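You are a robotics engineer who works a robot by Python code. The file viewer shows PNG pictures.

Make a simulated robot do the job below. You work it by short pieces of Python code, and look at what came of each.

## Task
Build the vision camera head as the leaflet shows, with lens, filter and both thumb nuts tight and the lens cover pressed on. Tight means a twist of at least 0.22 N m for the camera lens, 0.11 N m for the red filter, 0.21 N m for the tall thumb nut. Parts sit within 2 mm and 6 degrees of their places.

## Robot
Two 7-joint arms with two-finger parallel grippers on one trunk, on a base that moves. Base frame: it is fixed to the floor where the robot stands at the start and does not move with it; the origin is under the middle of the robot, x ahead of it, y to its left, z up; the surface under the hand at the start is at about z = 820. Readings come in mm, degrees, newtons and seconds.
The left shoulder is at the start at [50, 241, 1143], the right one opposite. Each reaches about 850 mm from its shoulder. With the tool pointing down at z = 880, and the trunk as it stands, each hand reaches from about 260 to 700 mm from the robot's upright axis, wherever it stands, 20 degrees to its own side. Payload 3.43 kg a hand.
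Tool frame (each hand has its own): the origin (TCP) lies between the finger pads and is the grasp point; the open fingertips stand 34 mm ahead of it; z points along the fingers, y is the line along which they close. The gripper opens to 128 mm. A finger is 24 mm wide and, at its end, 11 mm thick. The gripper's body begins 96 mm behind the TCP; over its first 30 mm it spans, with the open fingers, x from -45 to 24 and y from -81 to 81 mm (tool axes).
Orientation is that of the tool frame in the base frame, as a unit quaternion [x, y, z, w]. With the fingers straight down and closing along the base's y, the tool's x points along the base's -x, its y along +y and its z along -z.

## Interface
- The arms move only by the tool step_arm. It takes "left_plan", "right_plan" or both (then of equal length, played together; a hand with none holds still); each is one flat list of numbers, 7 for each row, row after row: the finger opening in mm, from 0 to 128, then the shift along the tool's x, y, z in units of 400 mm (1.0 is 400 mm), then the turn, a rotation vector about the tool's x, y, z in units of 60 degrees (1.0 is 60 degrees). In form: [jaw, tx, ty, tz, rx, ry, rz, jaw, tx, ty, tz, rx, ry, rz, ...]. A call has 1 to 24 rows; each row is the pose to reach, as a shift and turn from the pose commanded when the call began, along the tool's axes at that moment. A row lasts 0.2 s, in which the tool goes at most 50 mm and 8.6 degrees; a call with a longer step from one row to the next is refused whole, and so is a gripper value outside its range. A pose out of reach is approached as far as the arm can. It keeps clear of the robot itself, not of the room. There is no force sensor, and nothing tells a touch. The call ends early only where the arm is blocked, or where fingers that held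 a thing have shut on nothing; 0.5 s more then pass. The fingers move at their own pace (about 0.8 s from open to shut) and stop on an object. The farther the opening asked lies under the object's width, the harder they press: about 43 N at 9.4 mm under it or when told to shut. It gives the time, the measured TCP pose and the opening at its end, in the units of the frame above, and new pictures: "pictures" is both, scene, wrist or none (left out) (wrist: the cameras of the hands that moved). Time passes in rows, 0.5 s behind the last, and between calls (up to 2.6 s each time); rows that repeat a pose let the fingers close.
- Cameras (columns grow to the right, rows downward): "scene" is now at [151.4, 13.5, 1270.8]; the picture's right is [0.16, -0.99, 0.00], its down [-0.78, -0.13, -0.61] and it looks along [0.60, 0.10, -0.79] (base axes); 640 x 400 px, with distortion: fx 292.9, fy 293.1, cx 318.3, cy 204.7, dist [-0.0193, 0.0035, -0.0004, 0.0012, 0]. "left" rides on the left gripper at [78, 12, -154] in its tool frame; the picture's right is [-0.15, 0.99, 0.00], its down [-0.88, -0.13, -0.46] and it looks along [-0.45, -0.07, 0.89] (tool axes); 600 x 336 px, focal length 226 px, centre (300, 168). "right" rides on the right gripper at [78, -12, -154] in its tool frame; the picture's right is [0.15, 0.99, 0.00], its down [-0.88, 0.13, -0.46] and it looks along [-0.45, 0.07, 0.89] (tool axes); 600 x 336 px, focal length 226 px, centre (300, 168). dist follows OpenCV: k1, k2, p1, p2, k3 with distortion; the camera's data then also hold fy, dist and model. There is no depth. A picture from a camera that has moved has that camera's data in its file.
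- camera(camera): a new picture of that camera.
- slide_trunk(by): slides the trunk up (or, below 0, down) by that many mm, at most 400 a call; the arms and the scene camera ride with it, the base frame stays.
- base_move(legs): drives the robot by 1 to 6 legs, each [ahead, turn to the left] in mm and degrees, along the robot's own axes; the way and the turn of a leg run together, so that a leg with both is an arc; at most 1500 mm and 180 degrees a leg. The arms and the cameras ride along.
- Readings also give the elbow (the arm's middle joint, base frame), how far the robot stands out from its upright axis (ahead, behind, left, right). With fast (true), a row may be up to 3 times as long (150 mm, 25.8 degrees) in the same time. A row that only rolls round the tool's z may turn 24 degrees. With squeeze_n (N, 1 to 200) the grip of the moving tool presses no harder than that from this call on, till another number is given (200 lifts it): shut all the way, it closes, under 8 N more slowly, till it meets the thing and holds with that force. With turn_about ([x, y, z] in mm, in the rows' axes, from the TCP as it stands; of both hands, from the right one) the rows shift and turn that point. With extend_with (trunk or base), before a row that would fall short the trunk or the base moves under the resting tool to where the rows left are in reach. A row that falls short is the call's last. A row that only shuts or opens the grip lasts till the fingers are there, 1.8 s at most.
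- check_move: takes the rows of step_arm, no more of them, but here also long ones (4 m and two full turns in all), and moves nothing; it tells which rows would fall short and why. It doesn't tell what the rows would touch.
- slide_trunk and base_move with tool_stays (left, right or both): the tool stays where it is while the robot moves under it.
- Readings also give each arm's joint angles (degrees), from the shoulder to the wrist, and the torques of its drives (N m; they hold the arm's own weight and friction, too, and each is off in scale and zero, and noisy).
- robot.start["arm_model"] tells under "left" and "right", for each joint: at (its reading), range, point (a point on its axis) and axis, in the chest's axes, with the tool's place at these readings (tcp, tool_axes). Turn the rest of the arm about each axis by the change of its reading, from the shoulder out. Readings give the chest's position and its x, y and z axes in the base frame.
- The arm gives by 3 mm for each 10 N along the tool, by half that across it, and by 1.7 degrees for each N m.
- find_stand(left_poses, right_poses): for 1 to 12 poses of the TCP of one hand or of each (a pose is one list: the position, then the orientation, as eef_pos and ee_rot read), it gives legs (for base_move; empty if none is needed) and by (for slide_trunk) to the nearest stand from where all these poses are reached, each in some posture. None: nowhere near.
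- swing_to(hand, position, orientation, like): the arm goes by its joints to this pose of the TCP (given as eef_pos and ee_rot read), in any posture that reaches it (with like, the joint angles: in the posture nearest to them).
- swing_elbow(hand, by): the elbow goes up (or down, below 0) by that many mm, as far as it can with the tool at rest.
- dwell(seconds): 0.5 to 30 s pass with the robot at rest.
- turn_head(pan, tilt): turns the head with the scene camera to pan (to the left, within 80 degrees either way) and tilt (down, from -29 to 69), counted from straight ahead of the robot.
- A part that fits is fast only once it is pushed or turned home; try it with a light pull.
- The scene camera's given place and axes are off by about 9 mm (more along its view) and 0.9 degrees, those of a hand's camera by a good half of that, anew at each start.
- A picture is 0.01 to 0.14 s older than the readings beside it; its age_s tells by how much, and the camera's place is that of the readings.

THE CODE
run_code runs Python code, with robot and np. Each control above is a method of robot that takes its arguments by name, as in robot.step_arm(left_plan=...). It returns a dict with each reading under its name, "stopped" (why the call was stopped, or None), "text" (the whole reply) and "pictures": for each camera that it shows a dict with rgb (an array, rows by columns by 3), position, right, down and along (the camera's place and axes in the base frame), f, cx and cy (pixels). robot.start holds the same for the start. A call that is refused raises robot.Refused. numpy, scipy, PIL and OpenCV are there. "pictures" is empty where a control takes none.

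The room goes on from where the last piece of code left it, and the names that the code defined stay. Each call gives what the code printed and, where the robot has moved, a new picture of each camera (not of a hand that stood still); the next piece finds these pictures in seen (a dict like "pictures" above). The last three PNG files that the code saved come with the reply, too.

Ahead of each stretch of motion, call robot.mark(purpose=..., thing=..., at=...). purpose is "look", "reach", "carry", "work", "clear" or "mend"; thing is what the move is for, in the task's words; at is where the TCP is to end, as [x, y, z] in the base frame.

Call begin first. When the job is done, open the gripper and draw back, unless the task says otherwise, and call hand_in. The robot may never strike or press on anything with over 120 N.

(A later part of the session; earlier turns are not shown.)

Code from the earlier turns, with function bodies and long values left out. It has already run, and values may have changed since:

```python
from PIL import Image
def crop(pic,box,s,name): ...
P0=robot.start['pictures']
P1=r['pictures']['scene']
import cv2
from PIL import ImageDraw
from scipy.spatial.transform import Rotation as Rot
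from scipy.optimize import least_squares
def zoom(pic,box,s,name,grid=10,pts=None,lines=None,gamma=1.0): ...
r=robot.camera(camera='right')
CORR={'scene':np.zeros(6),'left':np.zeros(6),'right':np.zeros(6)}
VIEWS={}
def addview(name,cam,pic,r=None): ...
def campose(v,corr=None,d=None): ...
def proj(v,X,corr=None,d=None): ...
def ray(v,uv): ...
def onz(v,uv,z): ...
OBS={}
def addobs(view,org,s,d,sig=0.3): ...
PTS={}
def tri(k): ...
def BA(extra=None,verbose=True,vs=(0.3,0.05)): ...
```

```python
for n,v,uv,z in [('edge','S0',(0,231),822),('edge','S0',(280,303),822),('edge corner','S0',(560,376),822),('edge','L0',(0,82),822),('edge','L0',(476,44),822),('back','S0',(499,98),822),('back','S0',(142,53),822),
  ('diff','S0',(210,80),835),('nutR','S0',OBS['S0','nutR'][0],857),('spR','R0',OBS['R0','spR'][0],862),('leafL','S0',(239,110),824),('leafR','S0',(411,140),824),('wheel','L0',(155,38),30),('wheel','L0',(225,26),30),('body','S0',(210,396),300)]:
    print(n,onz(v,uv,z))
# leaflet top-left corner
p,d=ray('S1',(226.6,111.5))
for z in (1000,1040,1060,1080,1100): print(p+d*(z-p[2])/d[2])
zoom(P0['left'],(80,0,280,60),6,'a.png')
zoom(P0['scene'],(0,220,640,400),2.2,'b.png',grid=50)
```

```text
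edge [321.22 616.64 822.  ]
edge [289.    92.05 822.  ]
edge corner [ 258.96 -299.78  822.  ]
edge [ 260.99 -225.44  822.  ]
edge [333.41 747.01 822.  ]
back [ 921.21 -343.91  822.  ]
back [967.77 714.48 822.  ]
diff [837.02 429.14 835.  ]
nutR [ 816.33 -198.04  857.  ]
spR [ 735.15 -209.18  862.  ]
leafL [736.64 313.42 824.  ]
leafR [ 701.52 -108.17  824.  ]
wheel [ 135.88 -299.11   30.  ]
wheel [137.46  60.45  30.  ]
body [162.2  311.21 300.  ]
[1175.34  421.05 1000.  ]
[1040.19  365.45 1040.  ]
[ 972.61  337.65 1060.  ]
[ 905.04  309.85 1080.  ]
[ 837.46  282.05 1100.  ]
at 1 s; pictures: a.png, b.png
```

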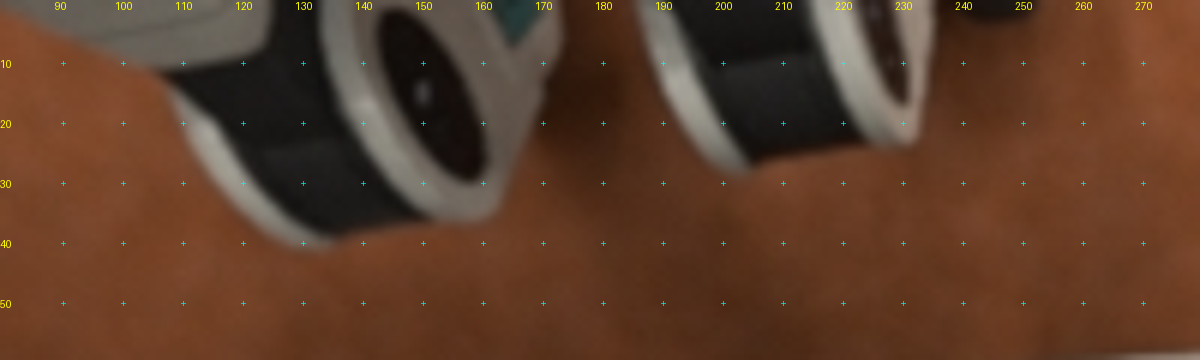

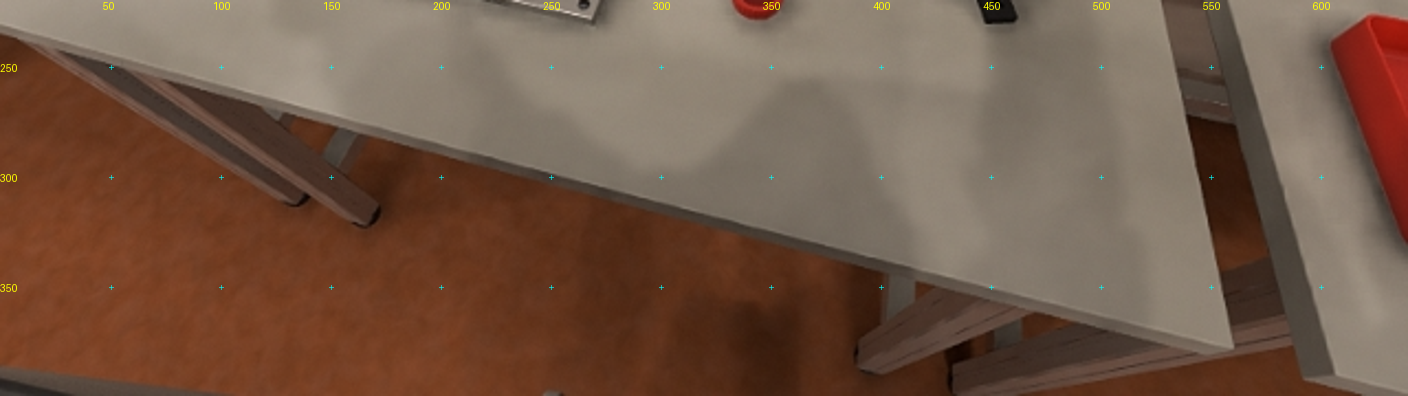

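```python
D=[0,1,0,0]
def fs(L,R):
    kw={}
    if L: kw['left_poses']=[list(p)+D if len(p)==3 else list(p) for p in L]
    if R: kw['right_poses']=[list(p)+D if len(p)==3 else list(p) for p in R]
    try: print(robot.find_stand(**kw)['text'])
    except robot.Refused as e: print('ref',e)
fs(None,[(576,24,890),(494,240,960),(457,16,860),(735,-209,880),(551,-160,860)])
fs(None,[(816,-198,880),(490,169,990)])
fs([(837,429,860),(494,240,990)],None)
fs([(454,451,880),(667,443,880),(666,587,860),(494,240,990)],[(576,24,890),(494,240,960),(457,16,860),(735,-209,880),(551,-160,860)])
fs([(837,429,860),(454,451,880),(667,443,880),(666,587,860),(494,240,990)],[(816,-198,880),(576,24,890),(494,240,960),(457,16,860),(735,-209,880),(551,-160,860)])
robot.mark(purpose="look", thing="room between robot and table", at=[439.9,-21.3,1092.7])
r=robot.turn_head(pan=5,tilt=69); addview('S2','scene',r['pictures']['scene'],r); print(campose(VIEWS['S2']))
```

```text
legs: [[75.0, 0.0], [0.0, 30.0]]
by: 0.0
legs: [[75.0, 0.0], [0.0, 60.0]]
by: -100.0
legs: [[0.0, 76.0], [309.2, 0.0], [0.0, -136.0]]
by: 0.0
legs: [[0.0, 45.0], [212.1, 0.0], [0.0, -45.0]]
by: 0.0
legs: None
by: None
(array([ 130.13,    5.08, 1243.9 ]), array([[ 0.1 , -0.93,  0.35],
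       [-1.  , -0.09,  0.03],
       [ 0.01, -0.36, -0.93]]))
at 3 s; pictures: scene
```

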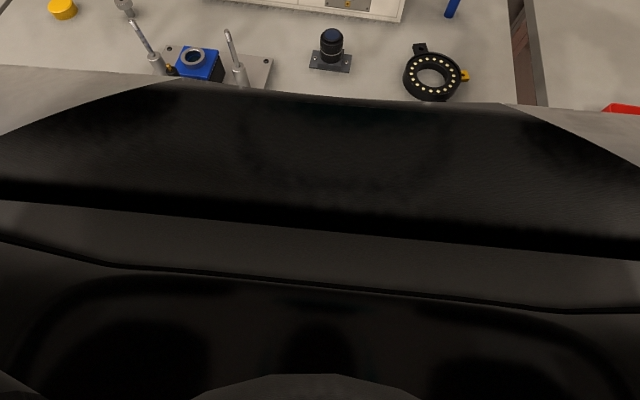

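```python
fs([(837,429,860)],[(816,-198,880)])
fs([(837,429,860)],None)
fs(None,[(816,-198,880)])
def snap(cam,n=6):
    ps=[robot.camera(camera=cam)['pictures'][cam] for i in range(n)]
    p=dict(ps[-1]); p['rgb']=np.mean([q['rgb'].astype(np.float32) for q in ps],0); return p
import time; t=time.time()
pl=snap('left'); pr=snap('right'); print(time.time()-t)
VIEWS['L0']['rgb']=pl['rgb']; VIEWS['R0']['rgb']=pr['rgb']
zoom(pl,(0,0,320,100),4.5,'a.png',grid=20,gamma=0.6)
zoom(pr,(0,100,600,336),2.5,'b.png',grid=20,gamma=0.7)
```

```text
legs: None
by: None
legs: [[0.0, 76.0], [309.2, 0.0], [0.0, -136.0]]
by: 0.0
legs: [[75.0, 0.0], [0.0, 60.0]]
by: -100.0
2.781707286834717
at 3 s; pictures: scene, a.png, b.png
```

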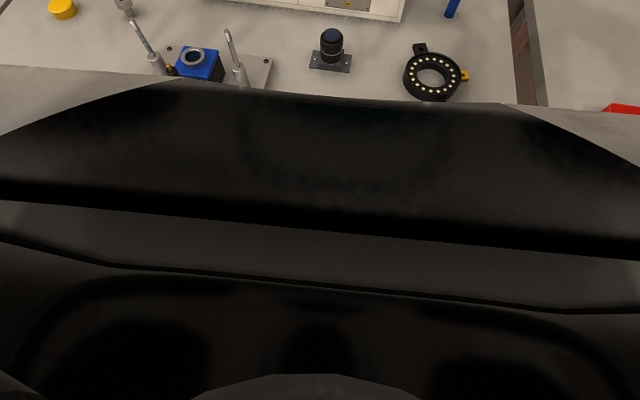

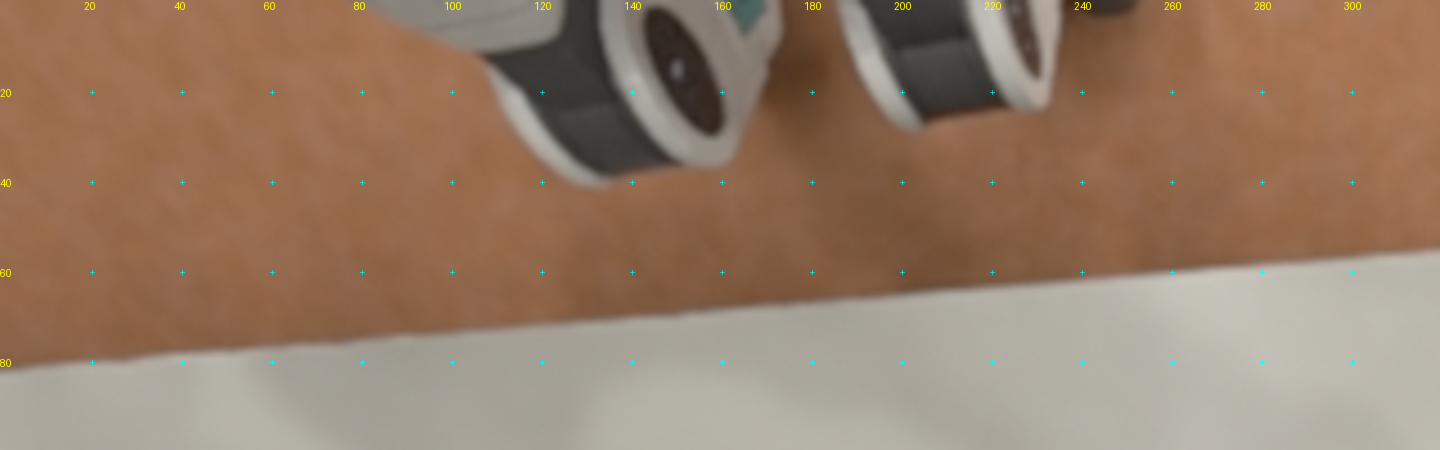

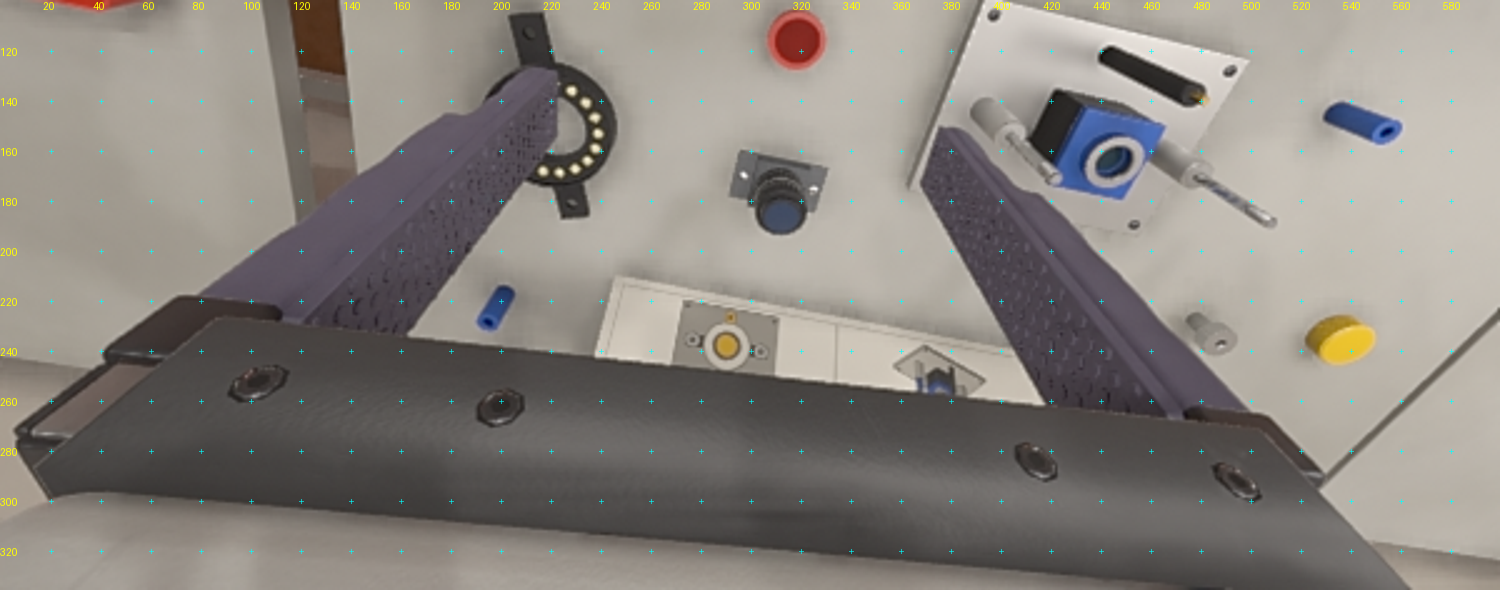

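```python
robot.mark(purpose="reach", thing="camera lens (stand in front of the base plate)", at=[580,98,1093])
r=robot.turn_head(pan=3,tilt=48); addview('S3','scene',snap('scene'),r)
r=robot.base_move(legs=[[0,57],[117,0],[89,-59]])
print(r['text']); ST=r
addview('S4','scene',snap('scene'),r); addview('R1','right',snap('right'),r); addview('L1','left',snap('left'),r)
for n,f in (('R1','a.png'),('L1','b.png')): zoom(VIEWS[n],(0,0,600,336),2,f,grid=0,pts=[proj(n,p) for p in PTS.values()])
zoom(VIEWS['S4'],(0,0,640,400),2,'c.png',grid=0,pts=[proj('S4',p) for p in PTS.values()])
```

```text
time_s: 10.5
left_eef_pos: [526.4, 509.5, 1168.3]
left_ee_rot: [0.023, 1.0, 0.0, -0.001]
left_width: 128.2
left_joint angles: [-6.1, 127.5, 25.8, 96.0, 129.7, -100.6, 20.6]
left_joint torques: [5.87, 5.37, 5.6, -4.67, 0.03, 0.04, 0.06]
left_elbow: [253.8, 611.0, 1337.1]
right_eef_pos: [578.9, 90.4, 1092.3]
right_ee_rot: [0.024, 1.0, 0.0, 0.0]
right_width: 128.3
right_joint angles: [116.7, 13.6, -91.8, 82.7, -64.7, 97.6, -109.6]
right_joint torques: [13.87, 0.81, 5.34, -2.85, 0.04, 0.11, 0.02]
right_elbow: [448.5, -176.6, 1280.0]
trunk travel left (down, up): [-315.0, 86.0]
robot x, y, heading: [137.9, 133.4, -2.7]
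stands out: [485.0, 280.0, 553.0, 353.0]
chest position: [139.1, 134.3, 1144.0]
chest axes: [[0.9988, -0.0492, -0.0002], [0.0492, 0.9988, 0.0001], [0.0001, -0.0002, 1.0]]
head pan, tilt: [2.9, 47.9]
at 10 s; pictures: scene, right, left, a.png, b.png, c.png
```

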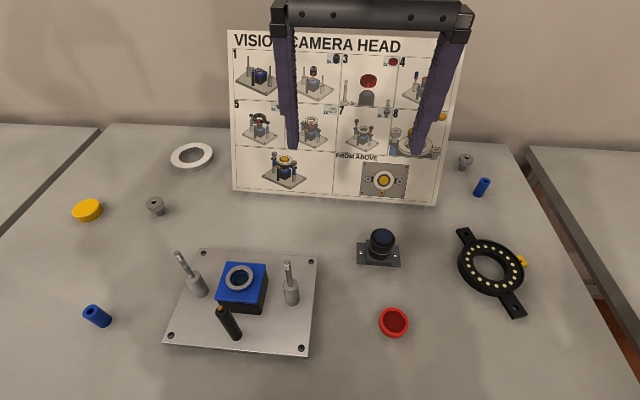

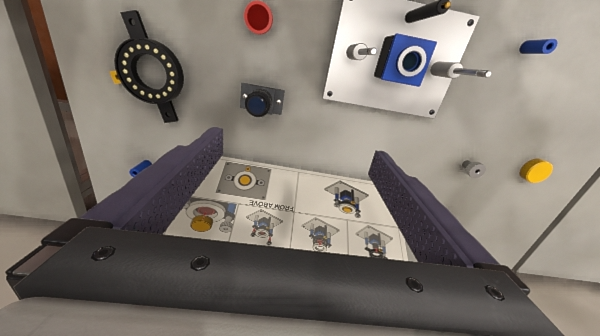

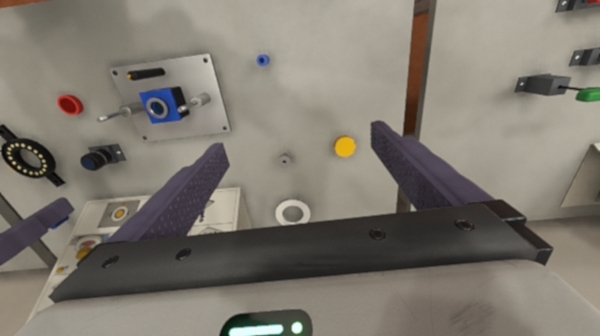

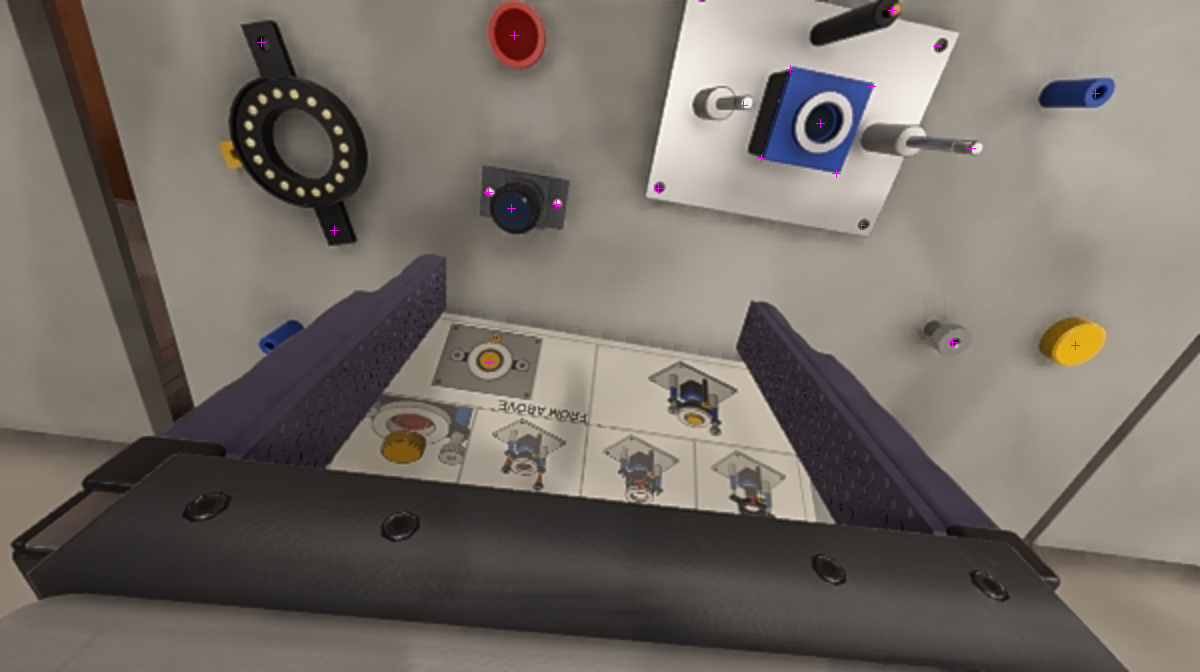

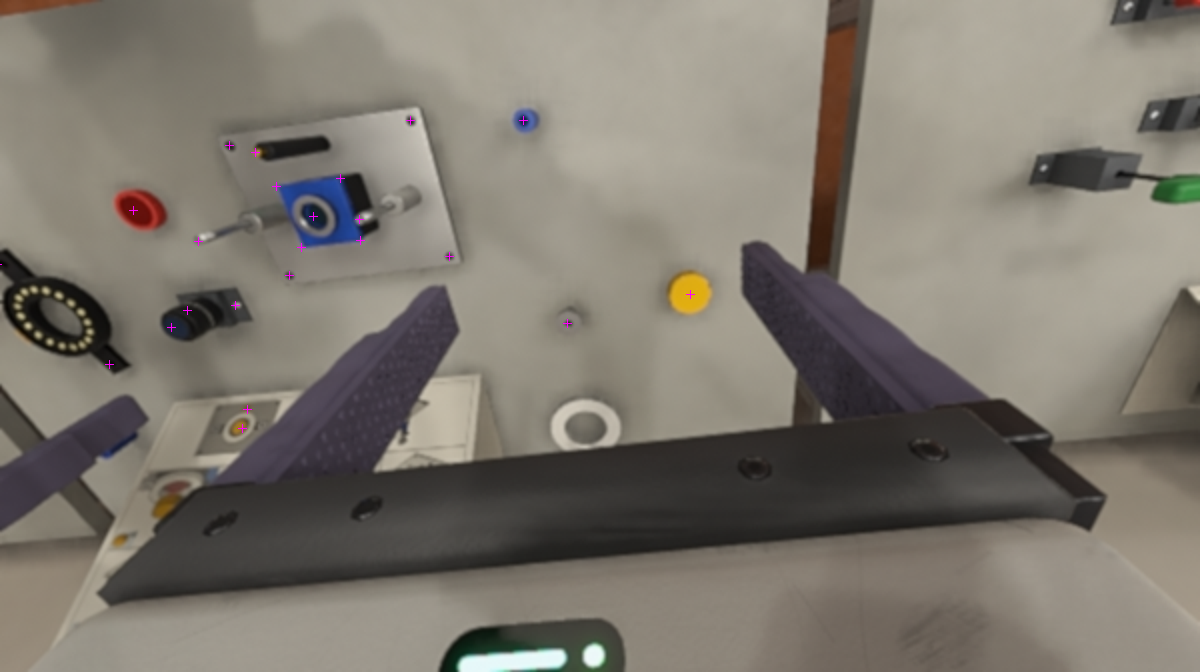

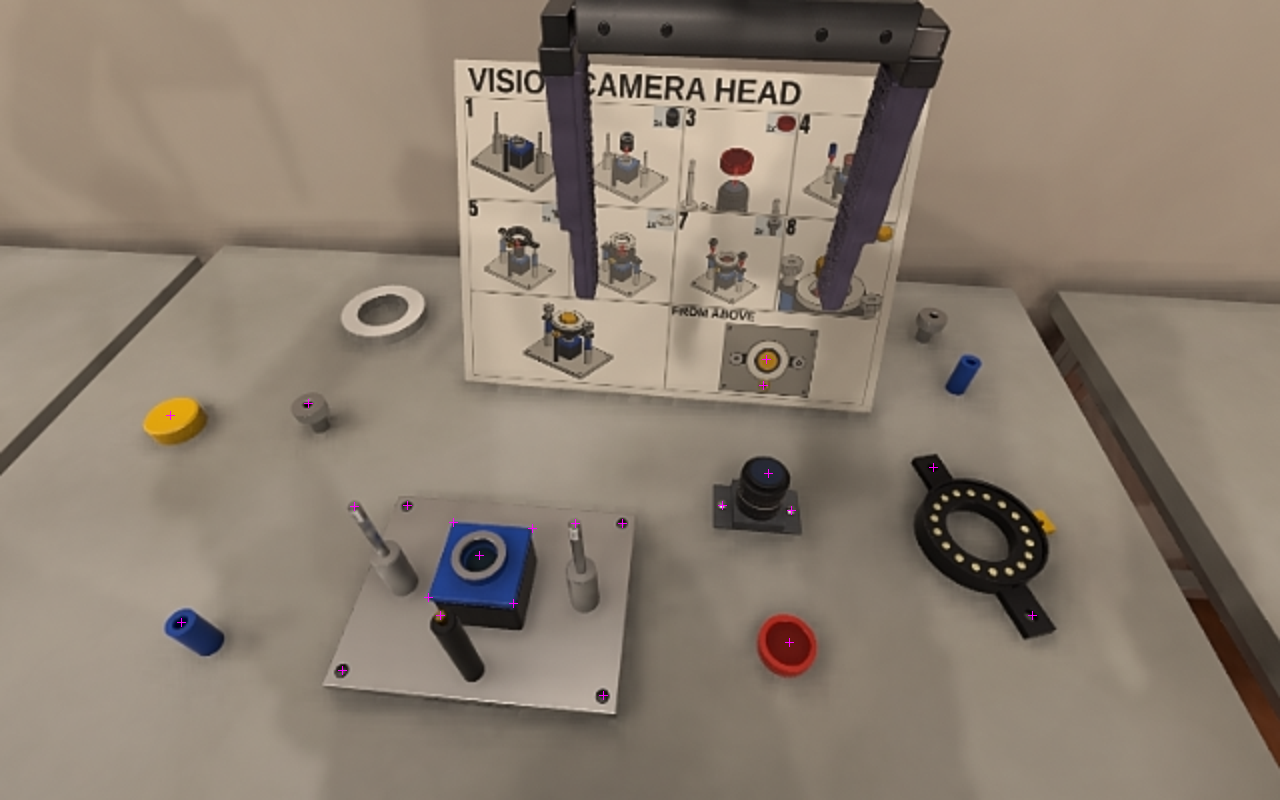

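```python
zoom(VIEWS['S4'],(220,25,470,215),6,'a.png',grid=0)
zoom(VIEWS['S4'],(65,185,325,365),6,'b.png',grid=0)
zoom(VIEWS['S4'],(345,145,540,345),6,'c.png',grid=0,gamma=0.7)
```

```text
at 10 s; pictures: a.png, b.png, c.png
```

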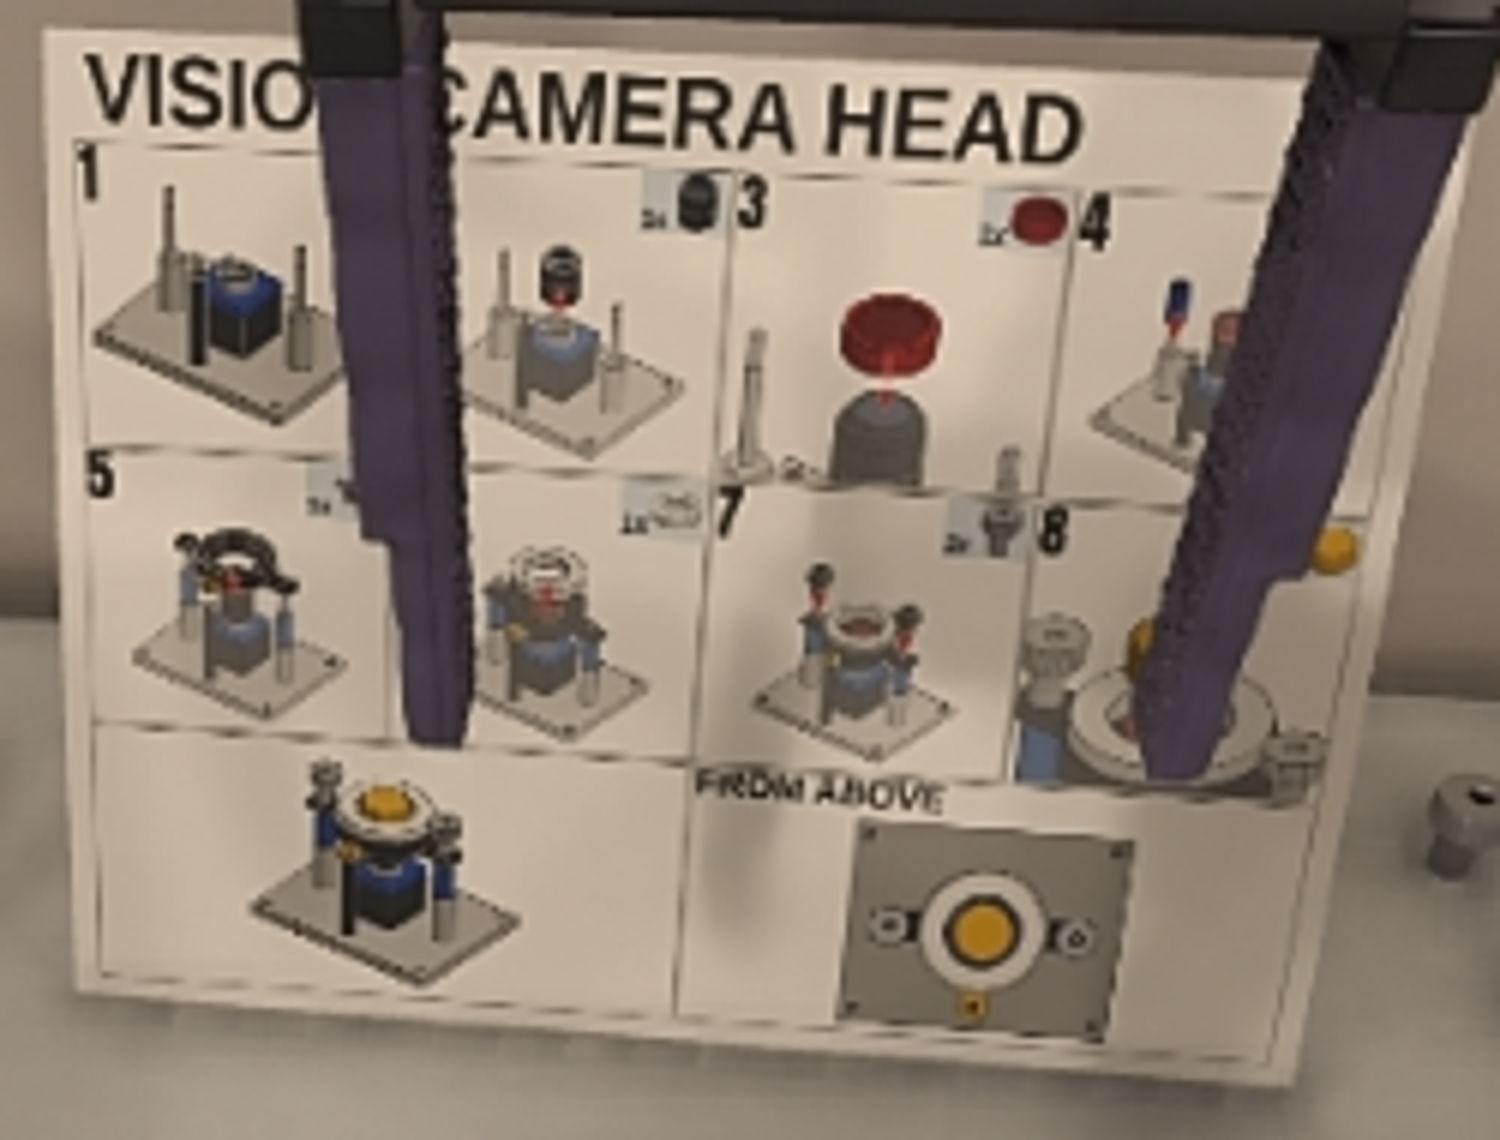

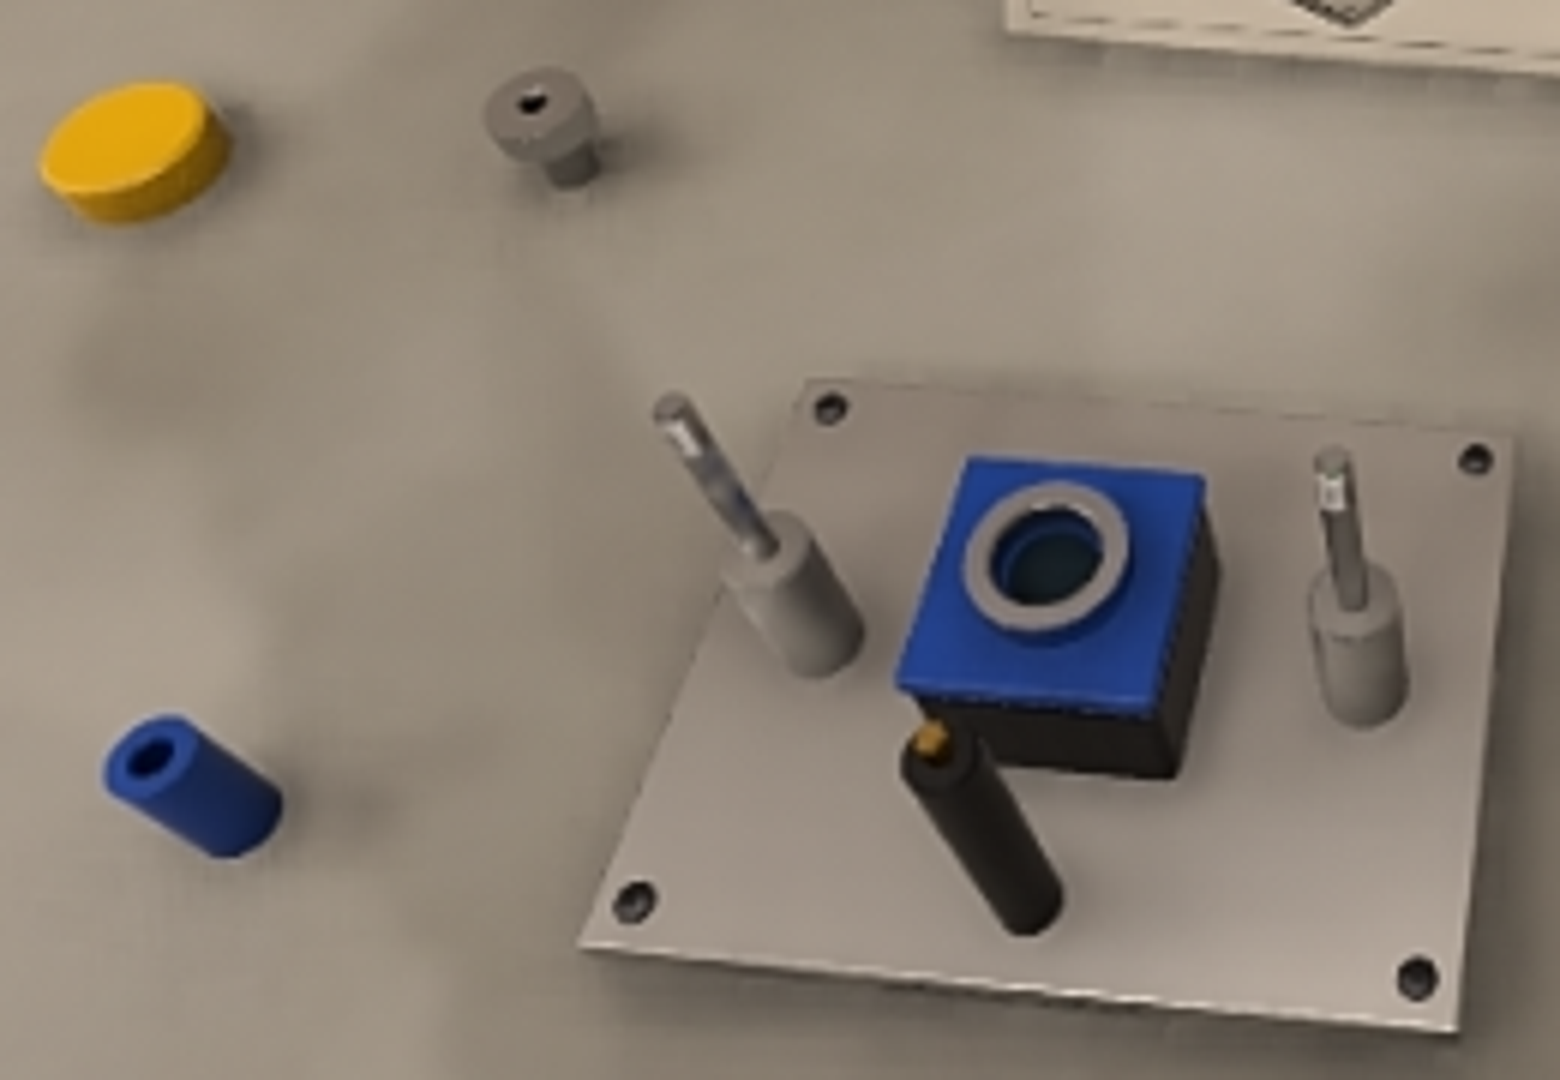

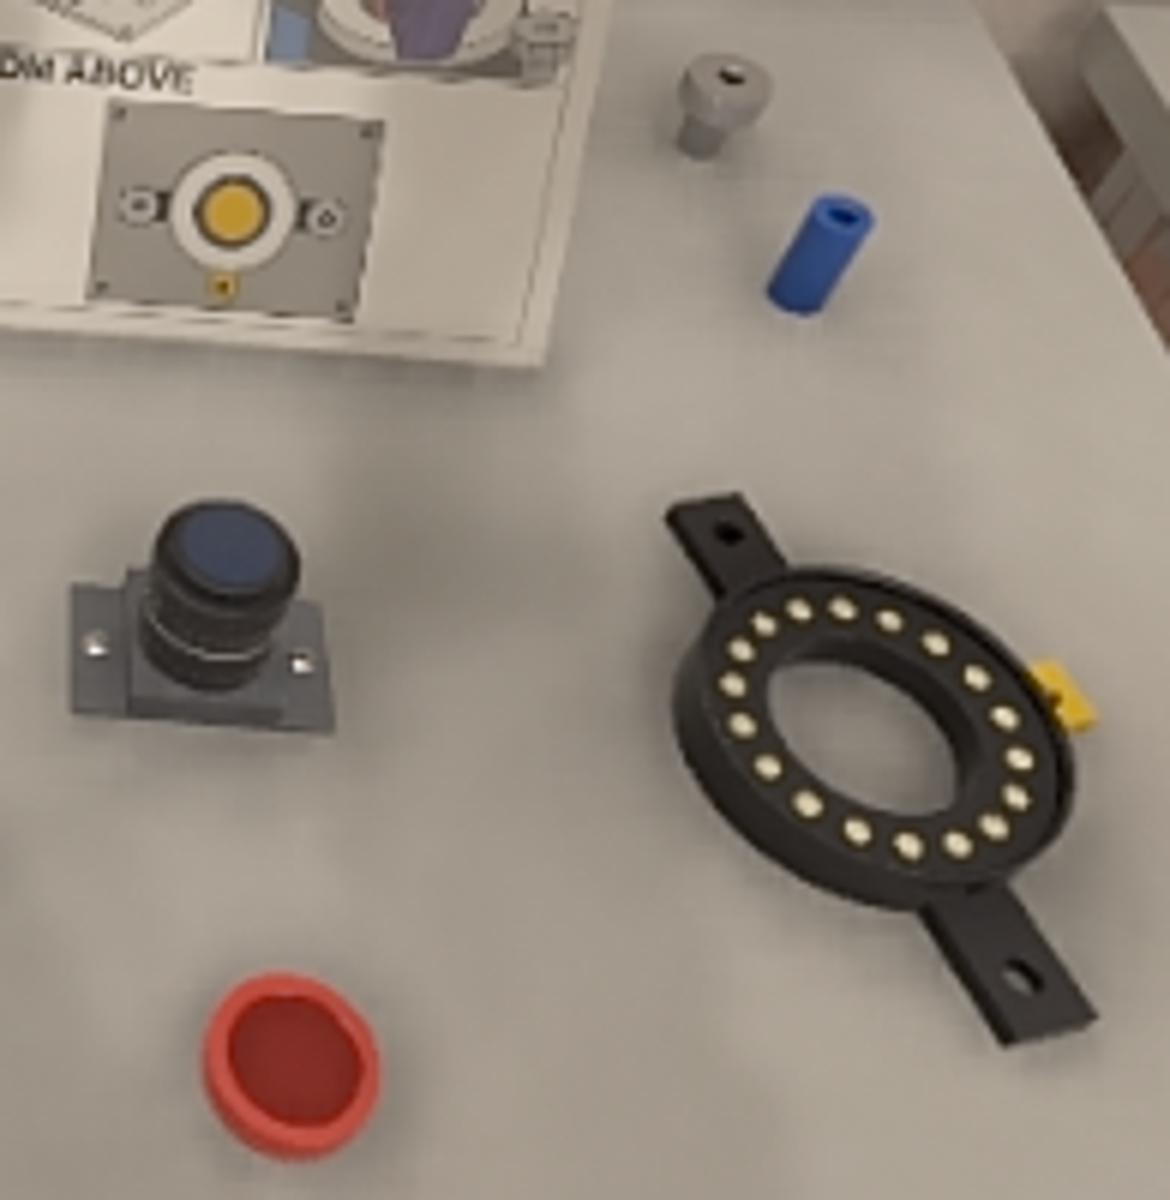

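```python
zoom(VIEWS['R1'],(100,0,300,200),6,'a.png',grid=0,gamma=0.7)
zoom(VIEWS['R1'],(315,0,565,190),6,'b.png',grid=0)
zoom(VIEWS['L1'],(50,45,365,235),5,'c.png',grid=0)
```

```text
at 10 s; pictures: a.png, b.png, c.png
```

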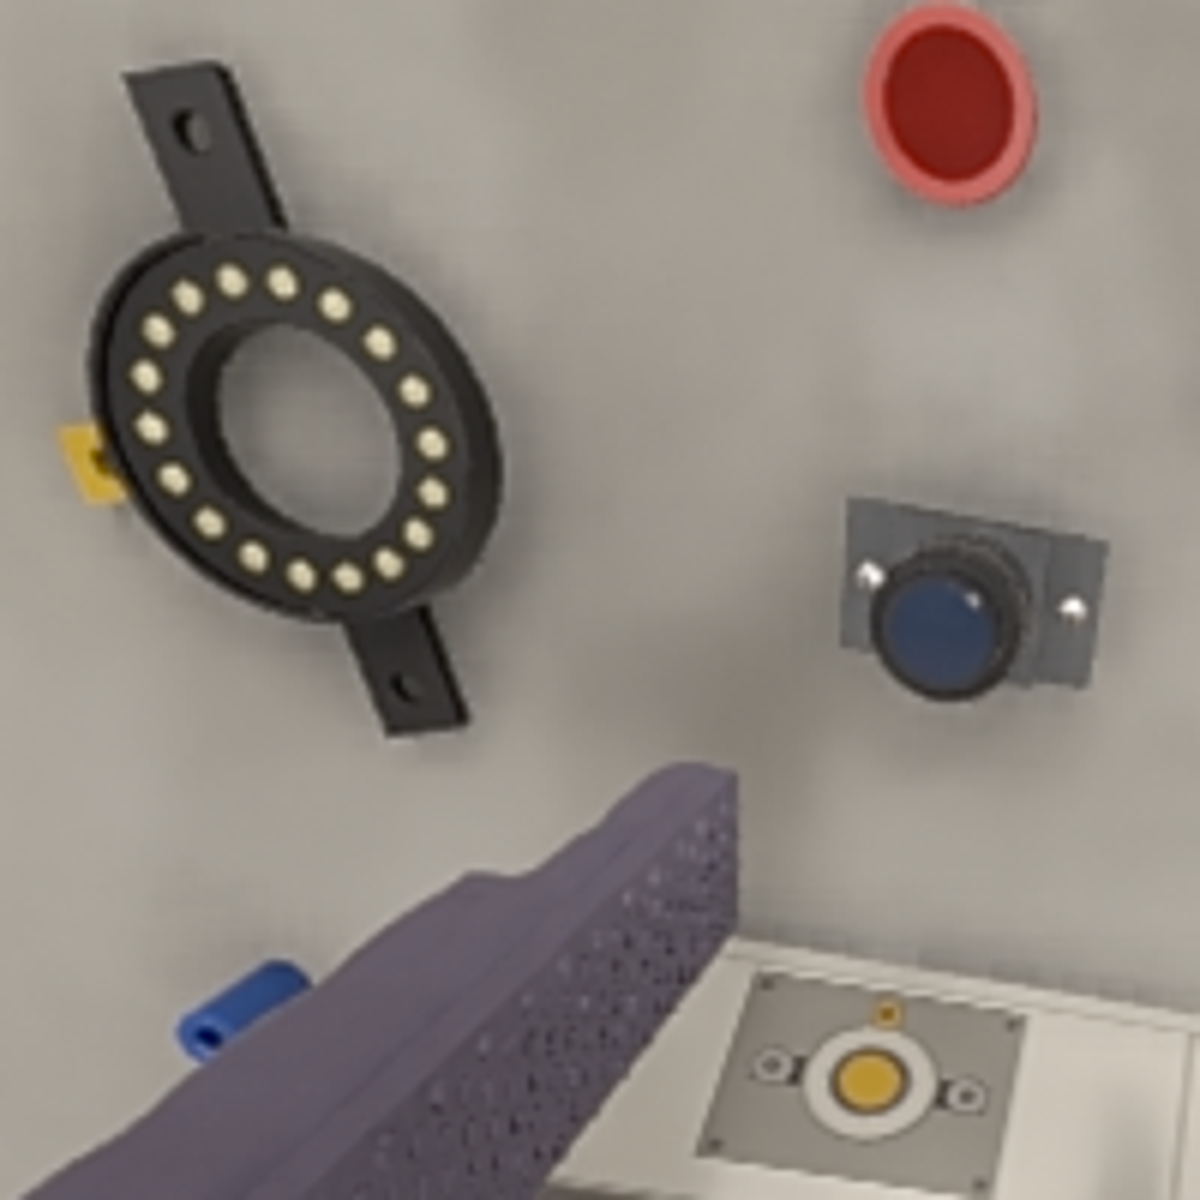

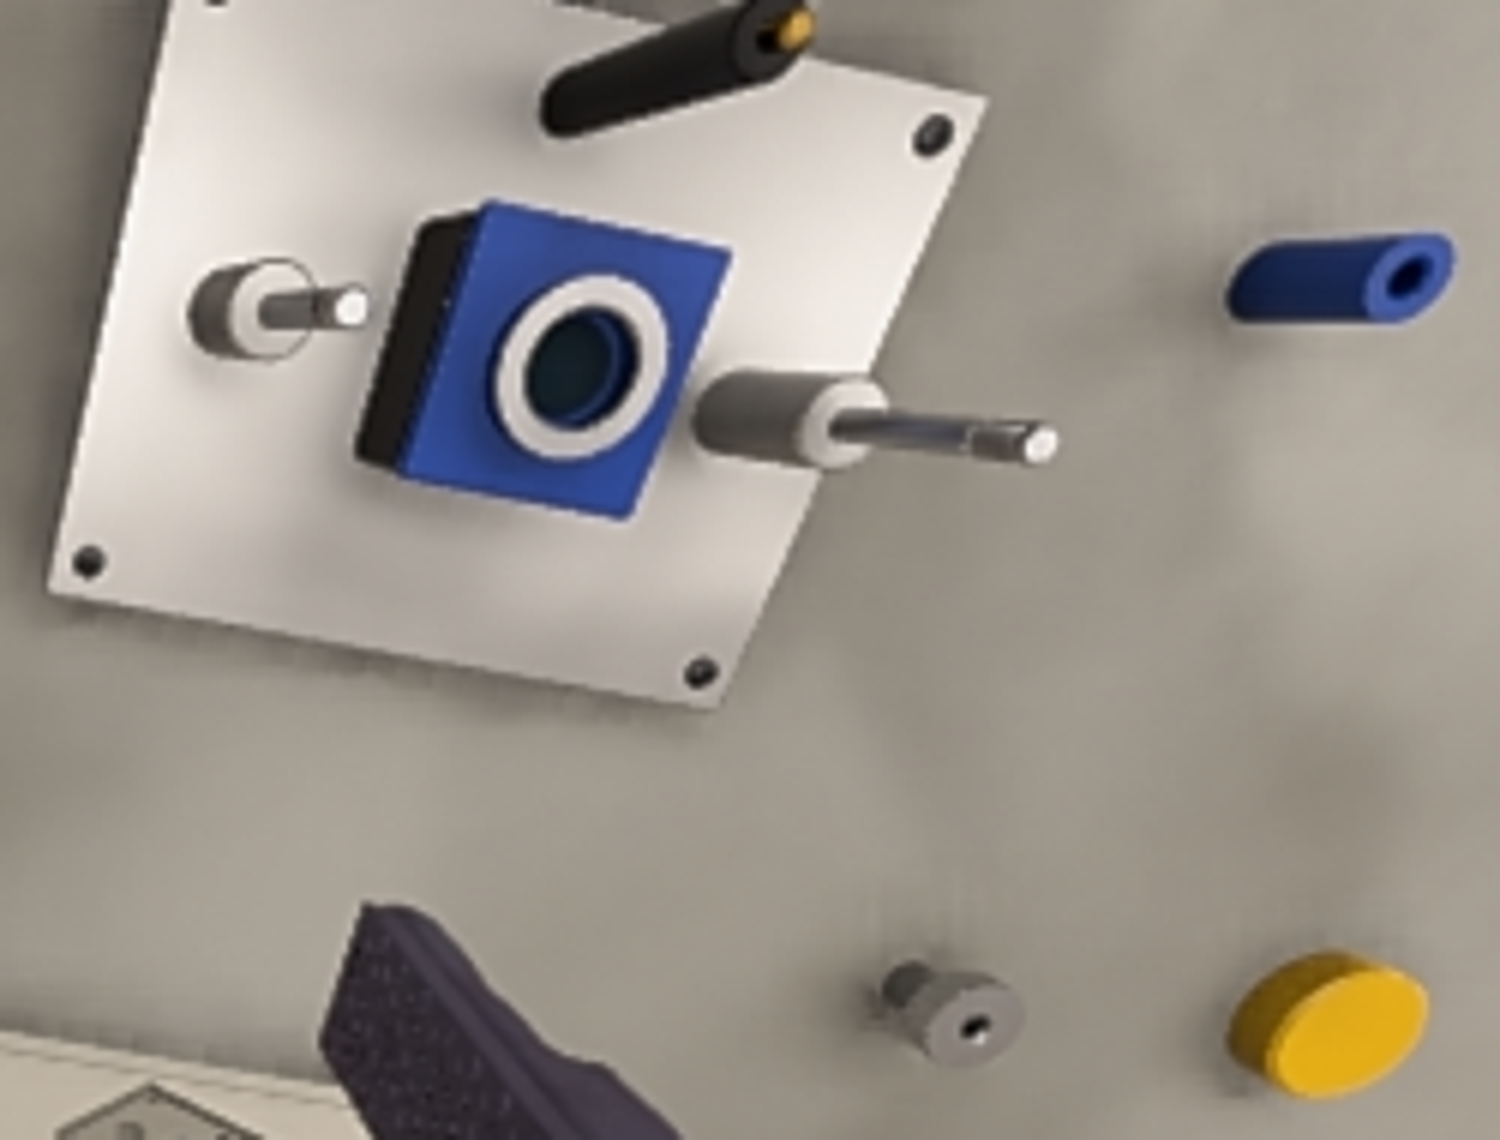

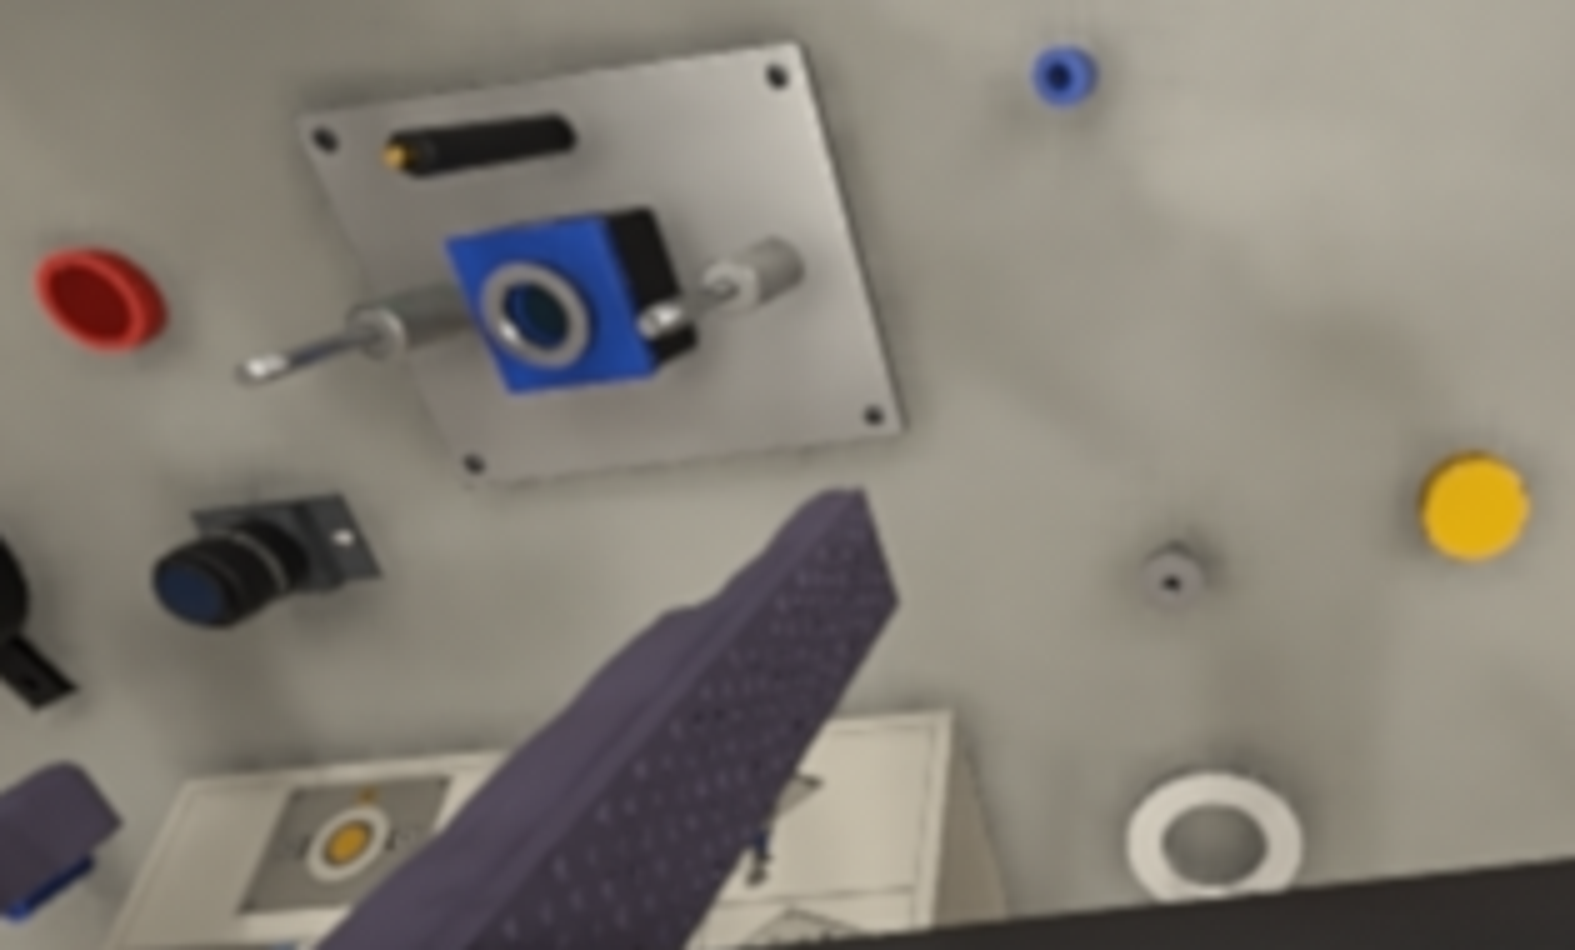

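```python
for n in ('R0','R1','L0','L1'):
    v=VIEWS[n]; Rt=Rot.from_quat(v['tq']).as_matrix()
    print(n,Rt.T@(v['p0']-v['tp']), np.degrees(Rot.from_matrix(Rt.T@v['R0']).as_rotvec()), v['R0'].T@(v['tp']-v['p0']))
addobs('S4',(65,185),6,dict(NL=(634,902),NR=(1417,978),FL=(830,408),FR=(1475,459),mount=(1047,555),postL=(670,408,.5),postR=(1332,463,.5),pin=(928,736,.5),spL=(150,757),nutL=(533,99),cover=(123,136),bFL=(969,457,.5),bFR=(1204,475,.5),bNR=(1157,699,.5),bNL=(894,681,.5)))
addobs('S4',(345,145),6,dict(hL=(95,644,.5),hR=(303,661,.5),lens=(229,544),filt=(294,1057,.5),nutR=(732,73),spR=(843,215),rF=(729,532,.5),rN=(1022,976,.5),lfy=(233,211),lfp=(223,286)))
addobs('R1',(100,0),6,dict(hR=(868,577,.5),hL=(1072,609,.5),lens=(940,631),filt=(947,103,.5),spR=(207,1037),rN=(192,131,.5),rF=(404,688,.5),lfy=(870,1082),lfp=(887,1013)))
addobs('R1',(315,0),6,dict(NL=(933,134),FL=(701,673),FR=(89,561),mount=(582,368),postL=(1041,444),postR=(349,306),pin=(797,25,.5),spL=(1410,277),nutL=(976,1028),cover=(1347,1031),bFL=(630,520,.5),bNL=(734,250,.5),bNR=(492,199,.5),bFR=(410,476,.5)))
addobs('L1',(50,45),5,dict(NR=(325,139),NL=(777,75),FL=(873,415),FR=(474,464),mount=(533,314),postR=(248,372,.7),pin=(392,157,.5),spL=(1060,76,.5),nutL=(1172,581,.5),cover=(1476,509),bFL=(645,377,.5),bFR=(511,394,.5),bNL=(596,217,.7),bNR=(444,240,.5),hL=(344,537,.5),lens=(190,593,.5),filt=(88,301,.5),lfy=(347,843),diff=(1215,846,.5)))
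addobs('S4',(0,0),2,dict(diff=(384,310,.5)))
addobs('S0',(90,60),5,dict(diff=(602,102,.5)))
zoom(VIEWS['R1'],(80,115,260,285),6,'a.png',grid=0,gamma=0.6)
zoom(VIEWS['R1'],(355,140,525,310),6,'b.png',grid=0,gamma=0.6)
zoom(VIEWS['L1'],(90,110,490,280),4,'c.png',grid=0,gamma=0.6)
```

```text
R0 [  76.5   -11.19 -152.72] [-22.22 -19.3   79.89] [  0.08  -0.59 171.18]
R1 [  78.81   -9.99 -153.4 ] [-22.38 -19.17  80.  ] [ -1.9    0.89 172.74]
L0 [  77.13   11.05 -154.85] [-20.16 -23.3   96.28] [  0.2   -1.55 173.34]
L1 [  77.41   11.26 -153.45] [-20.11 -23.39  96.51] [  0.45  -0.68 172.23]
at 10 s; pictures: a.png, b.png, c.png
```

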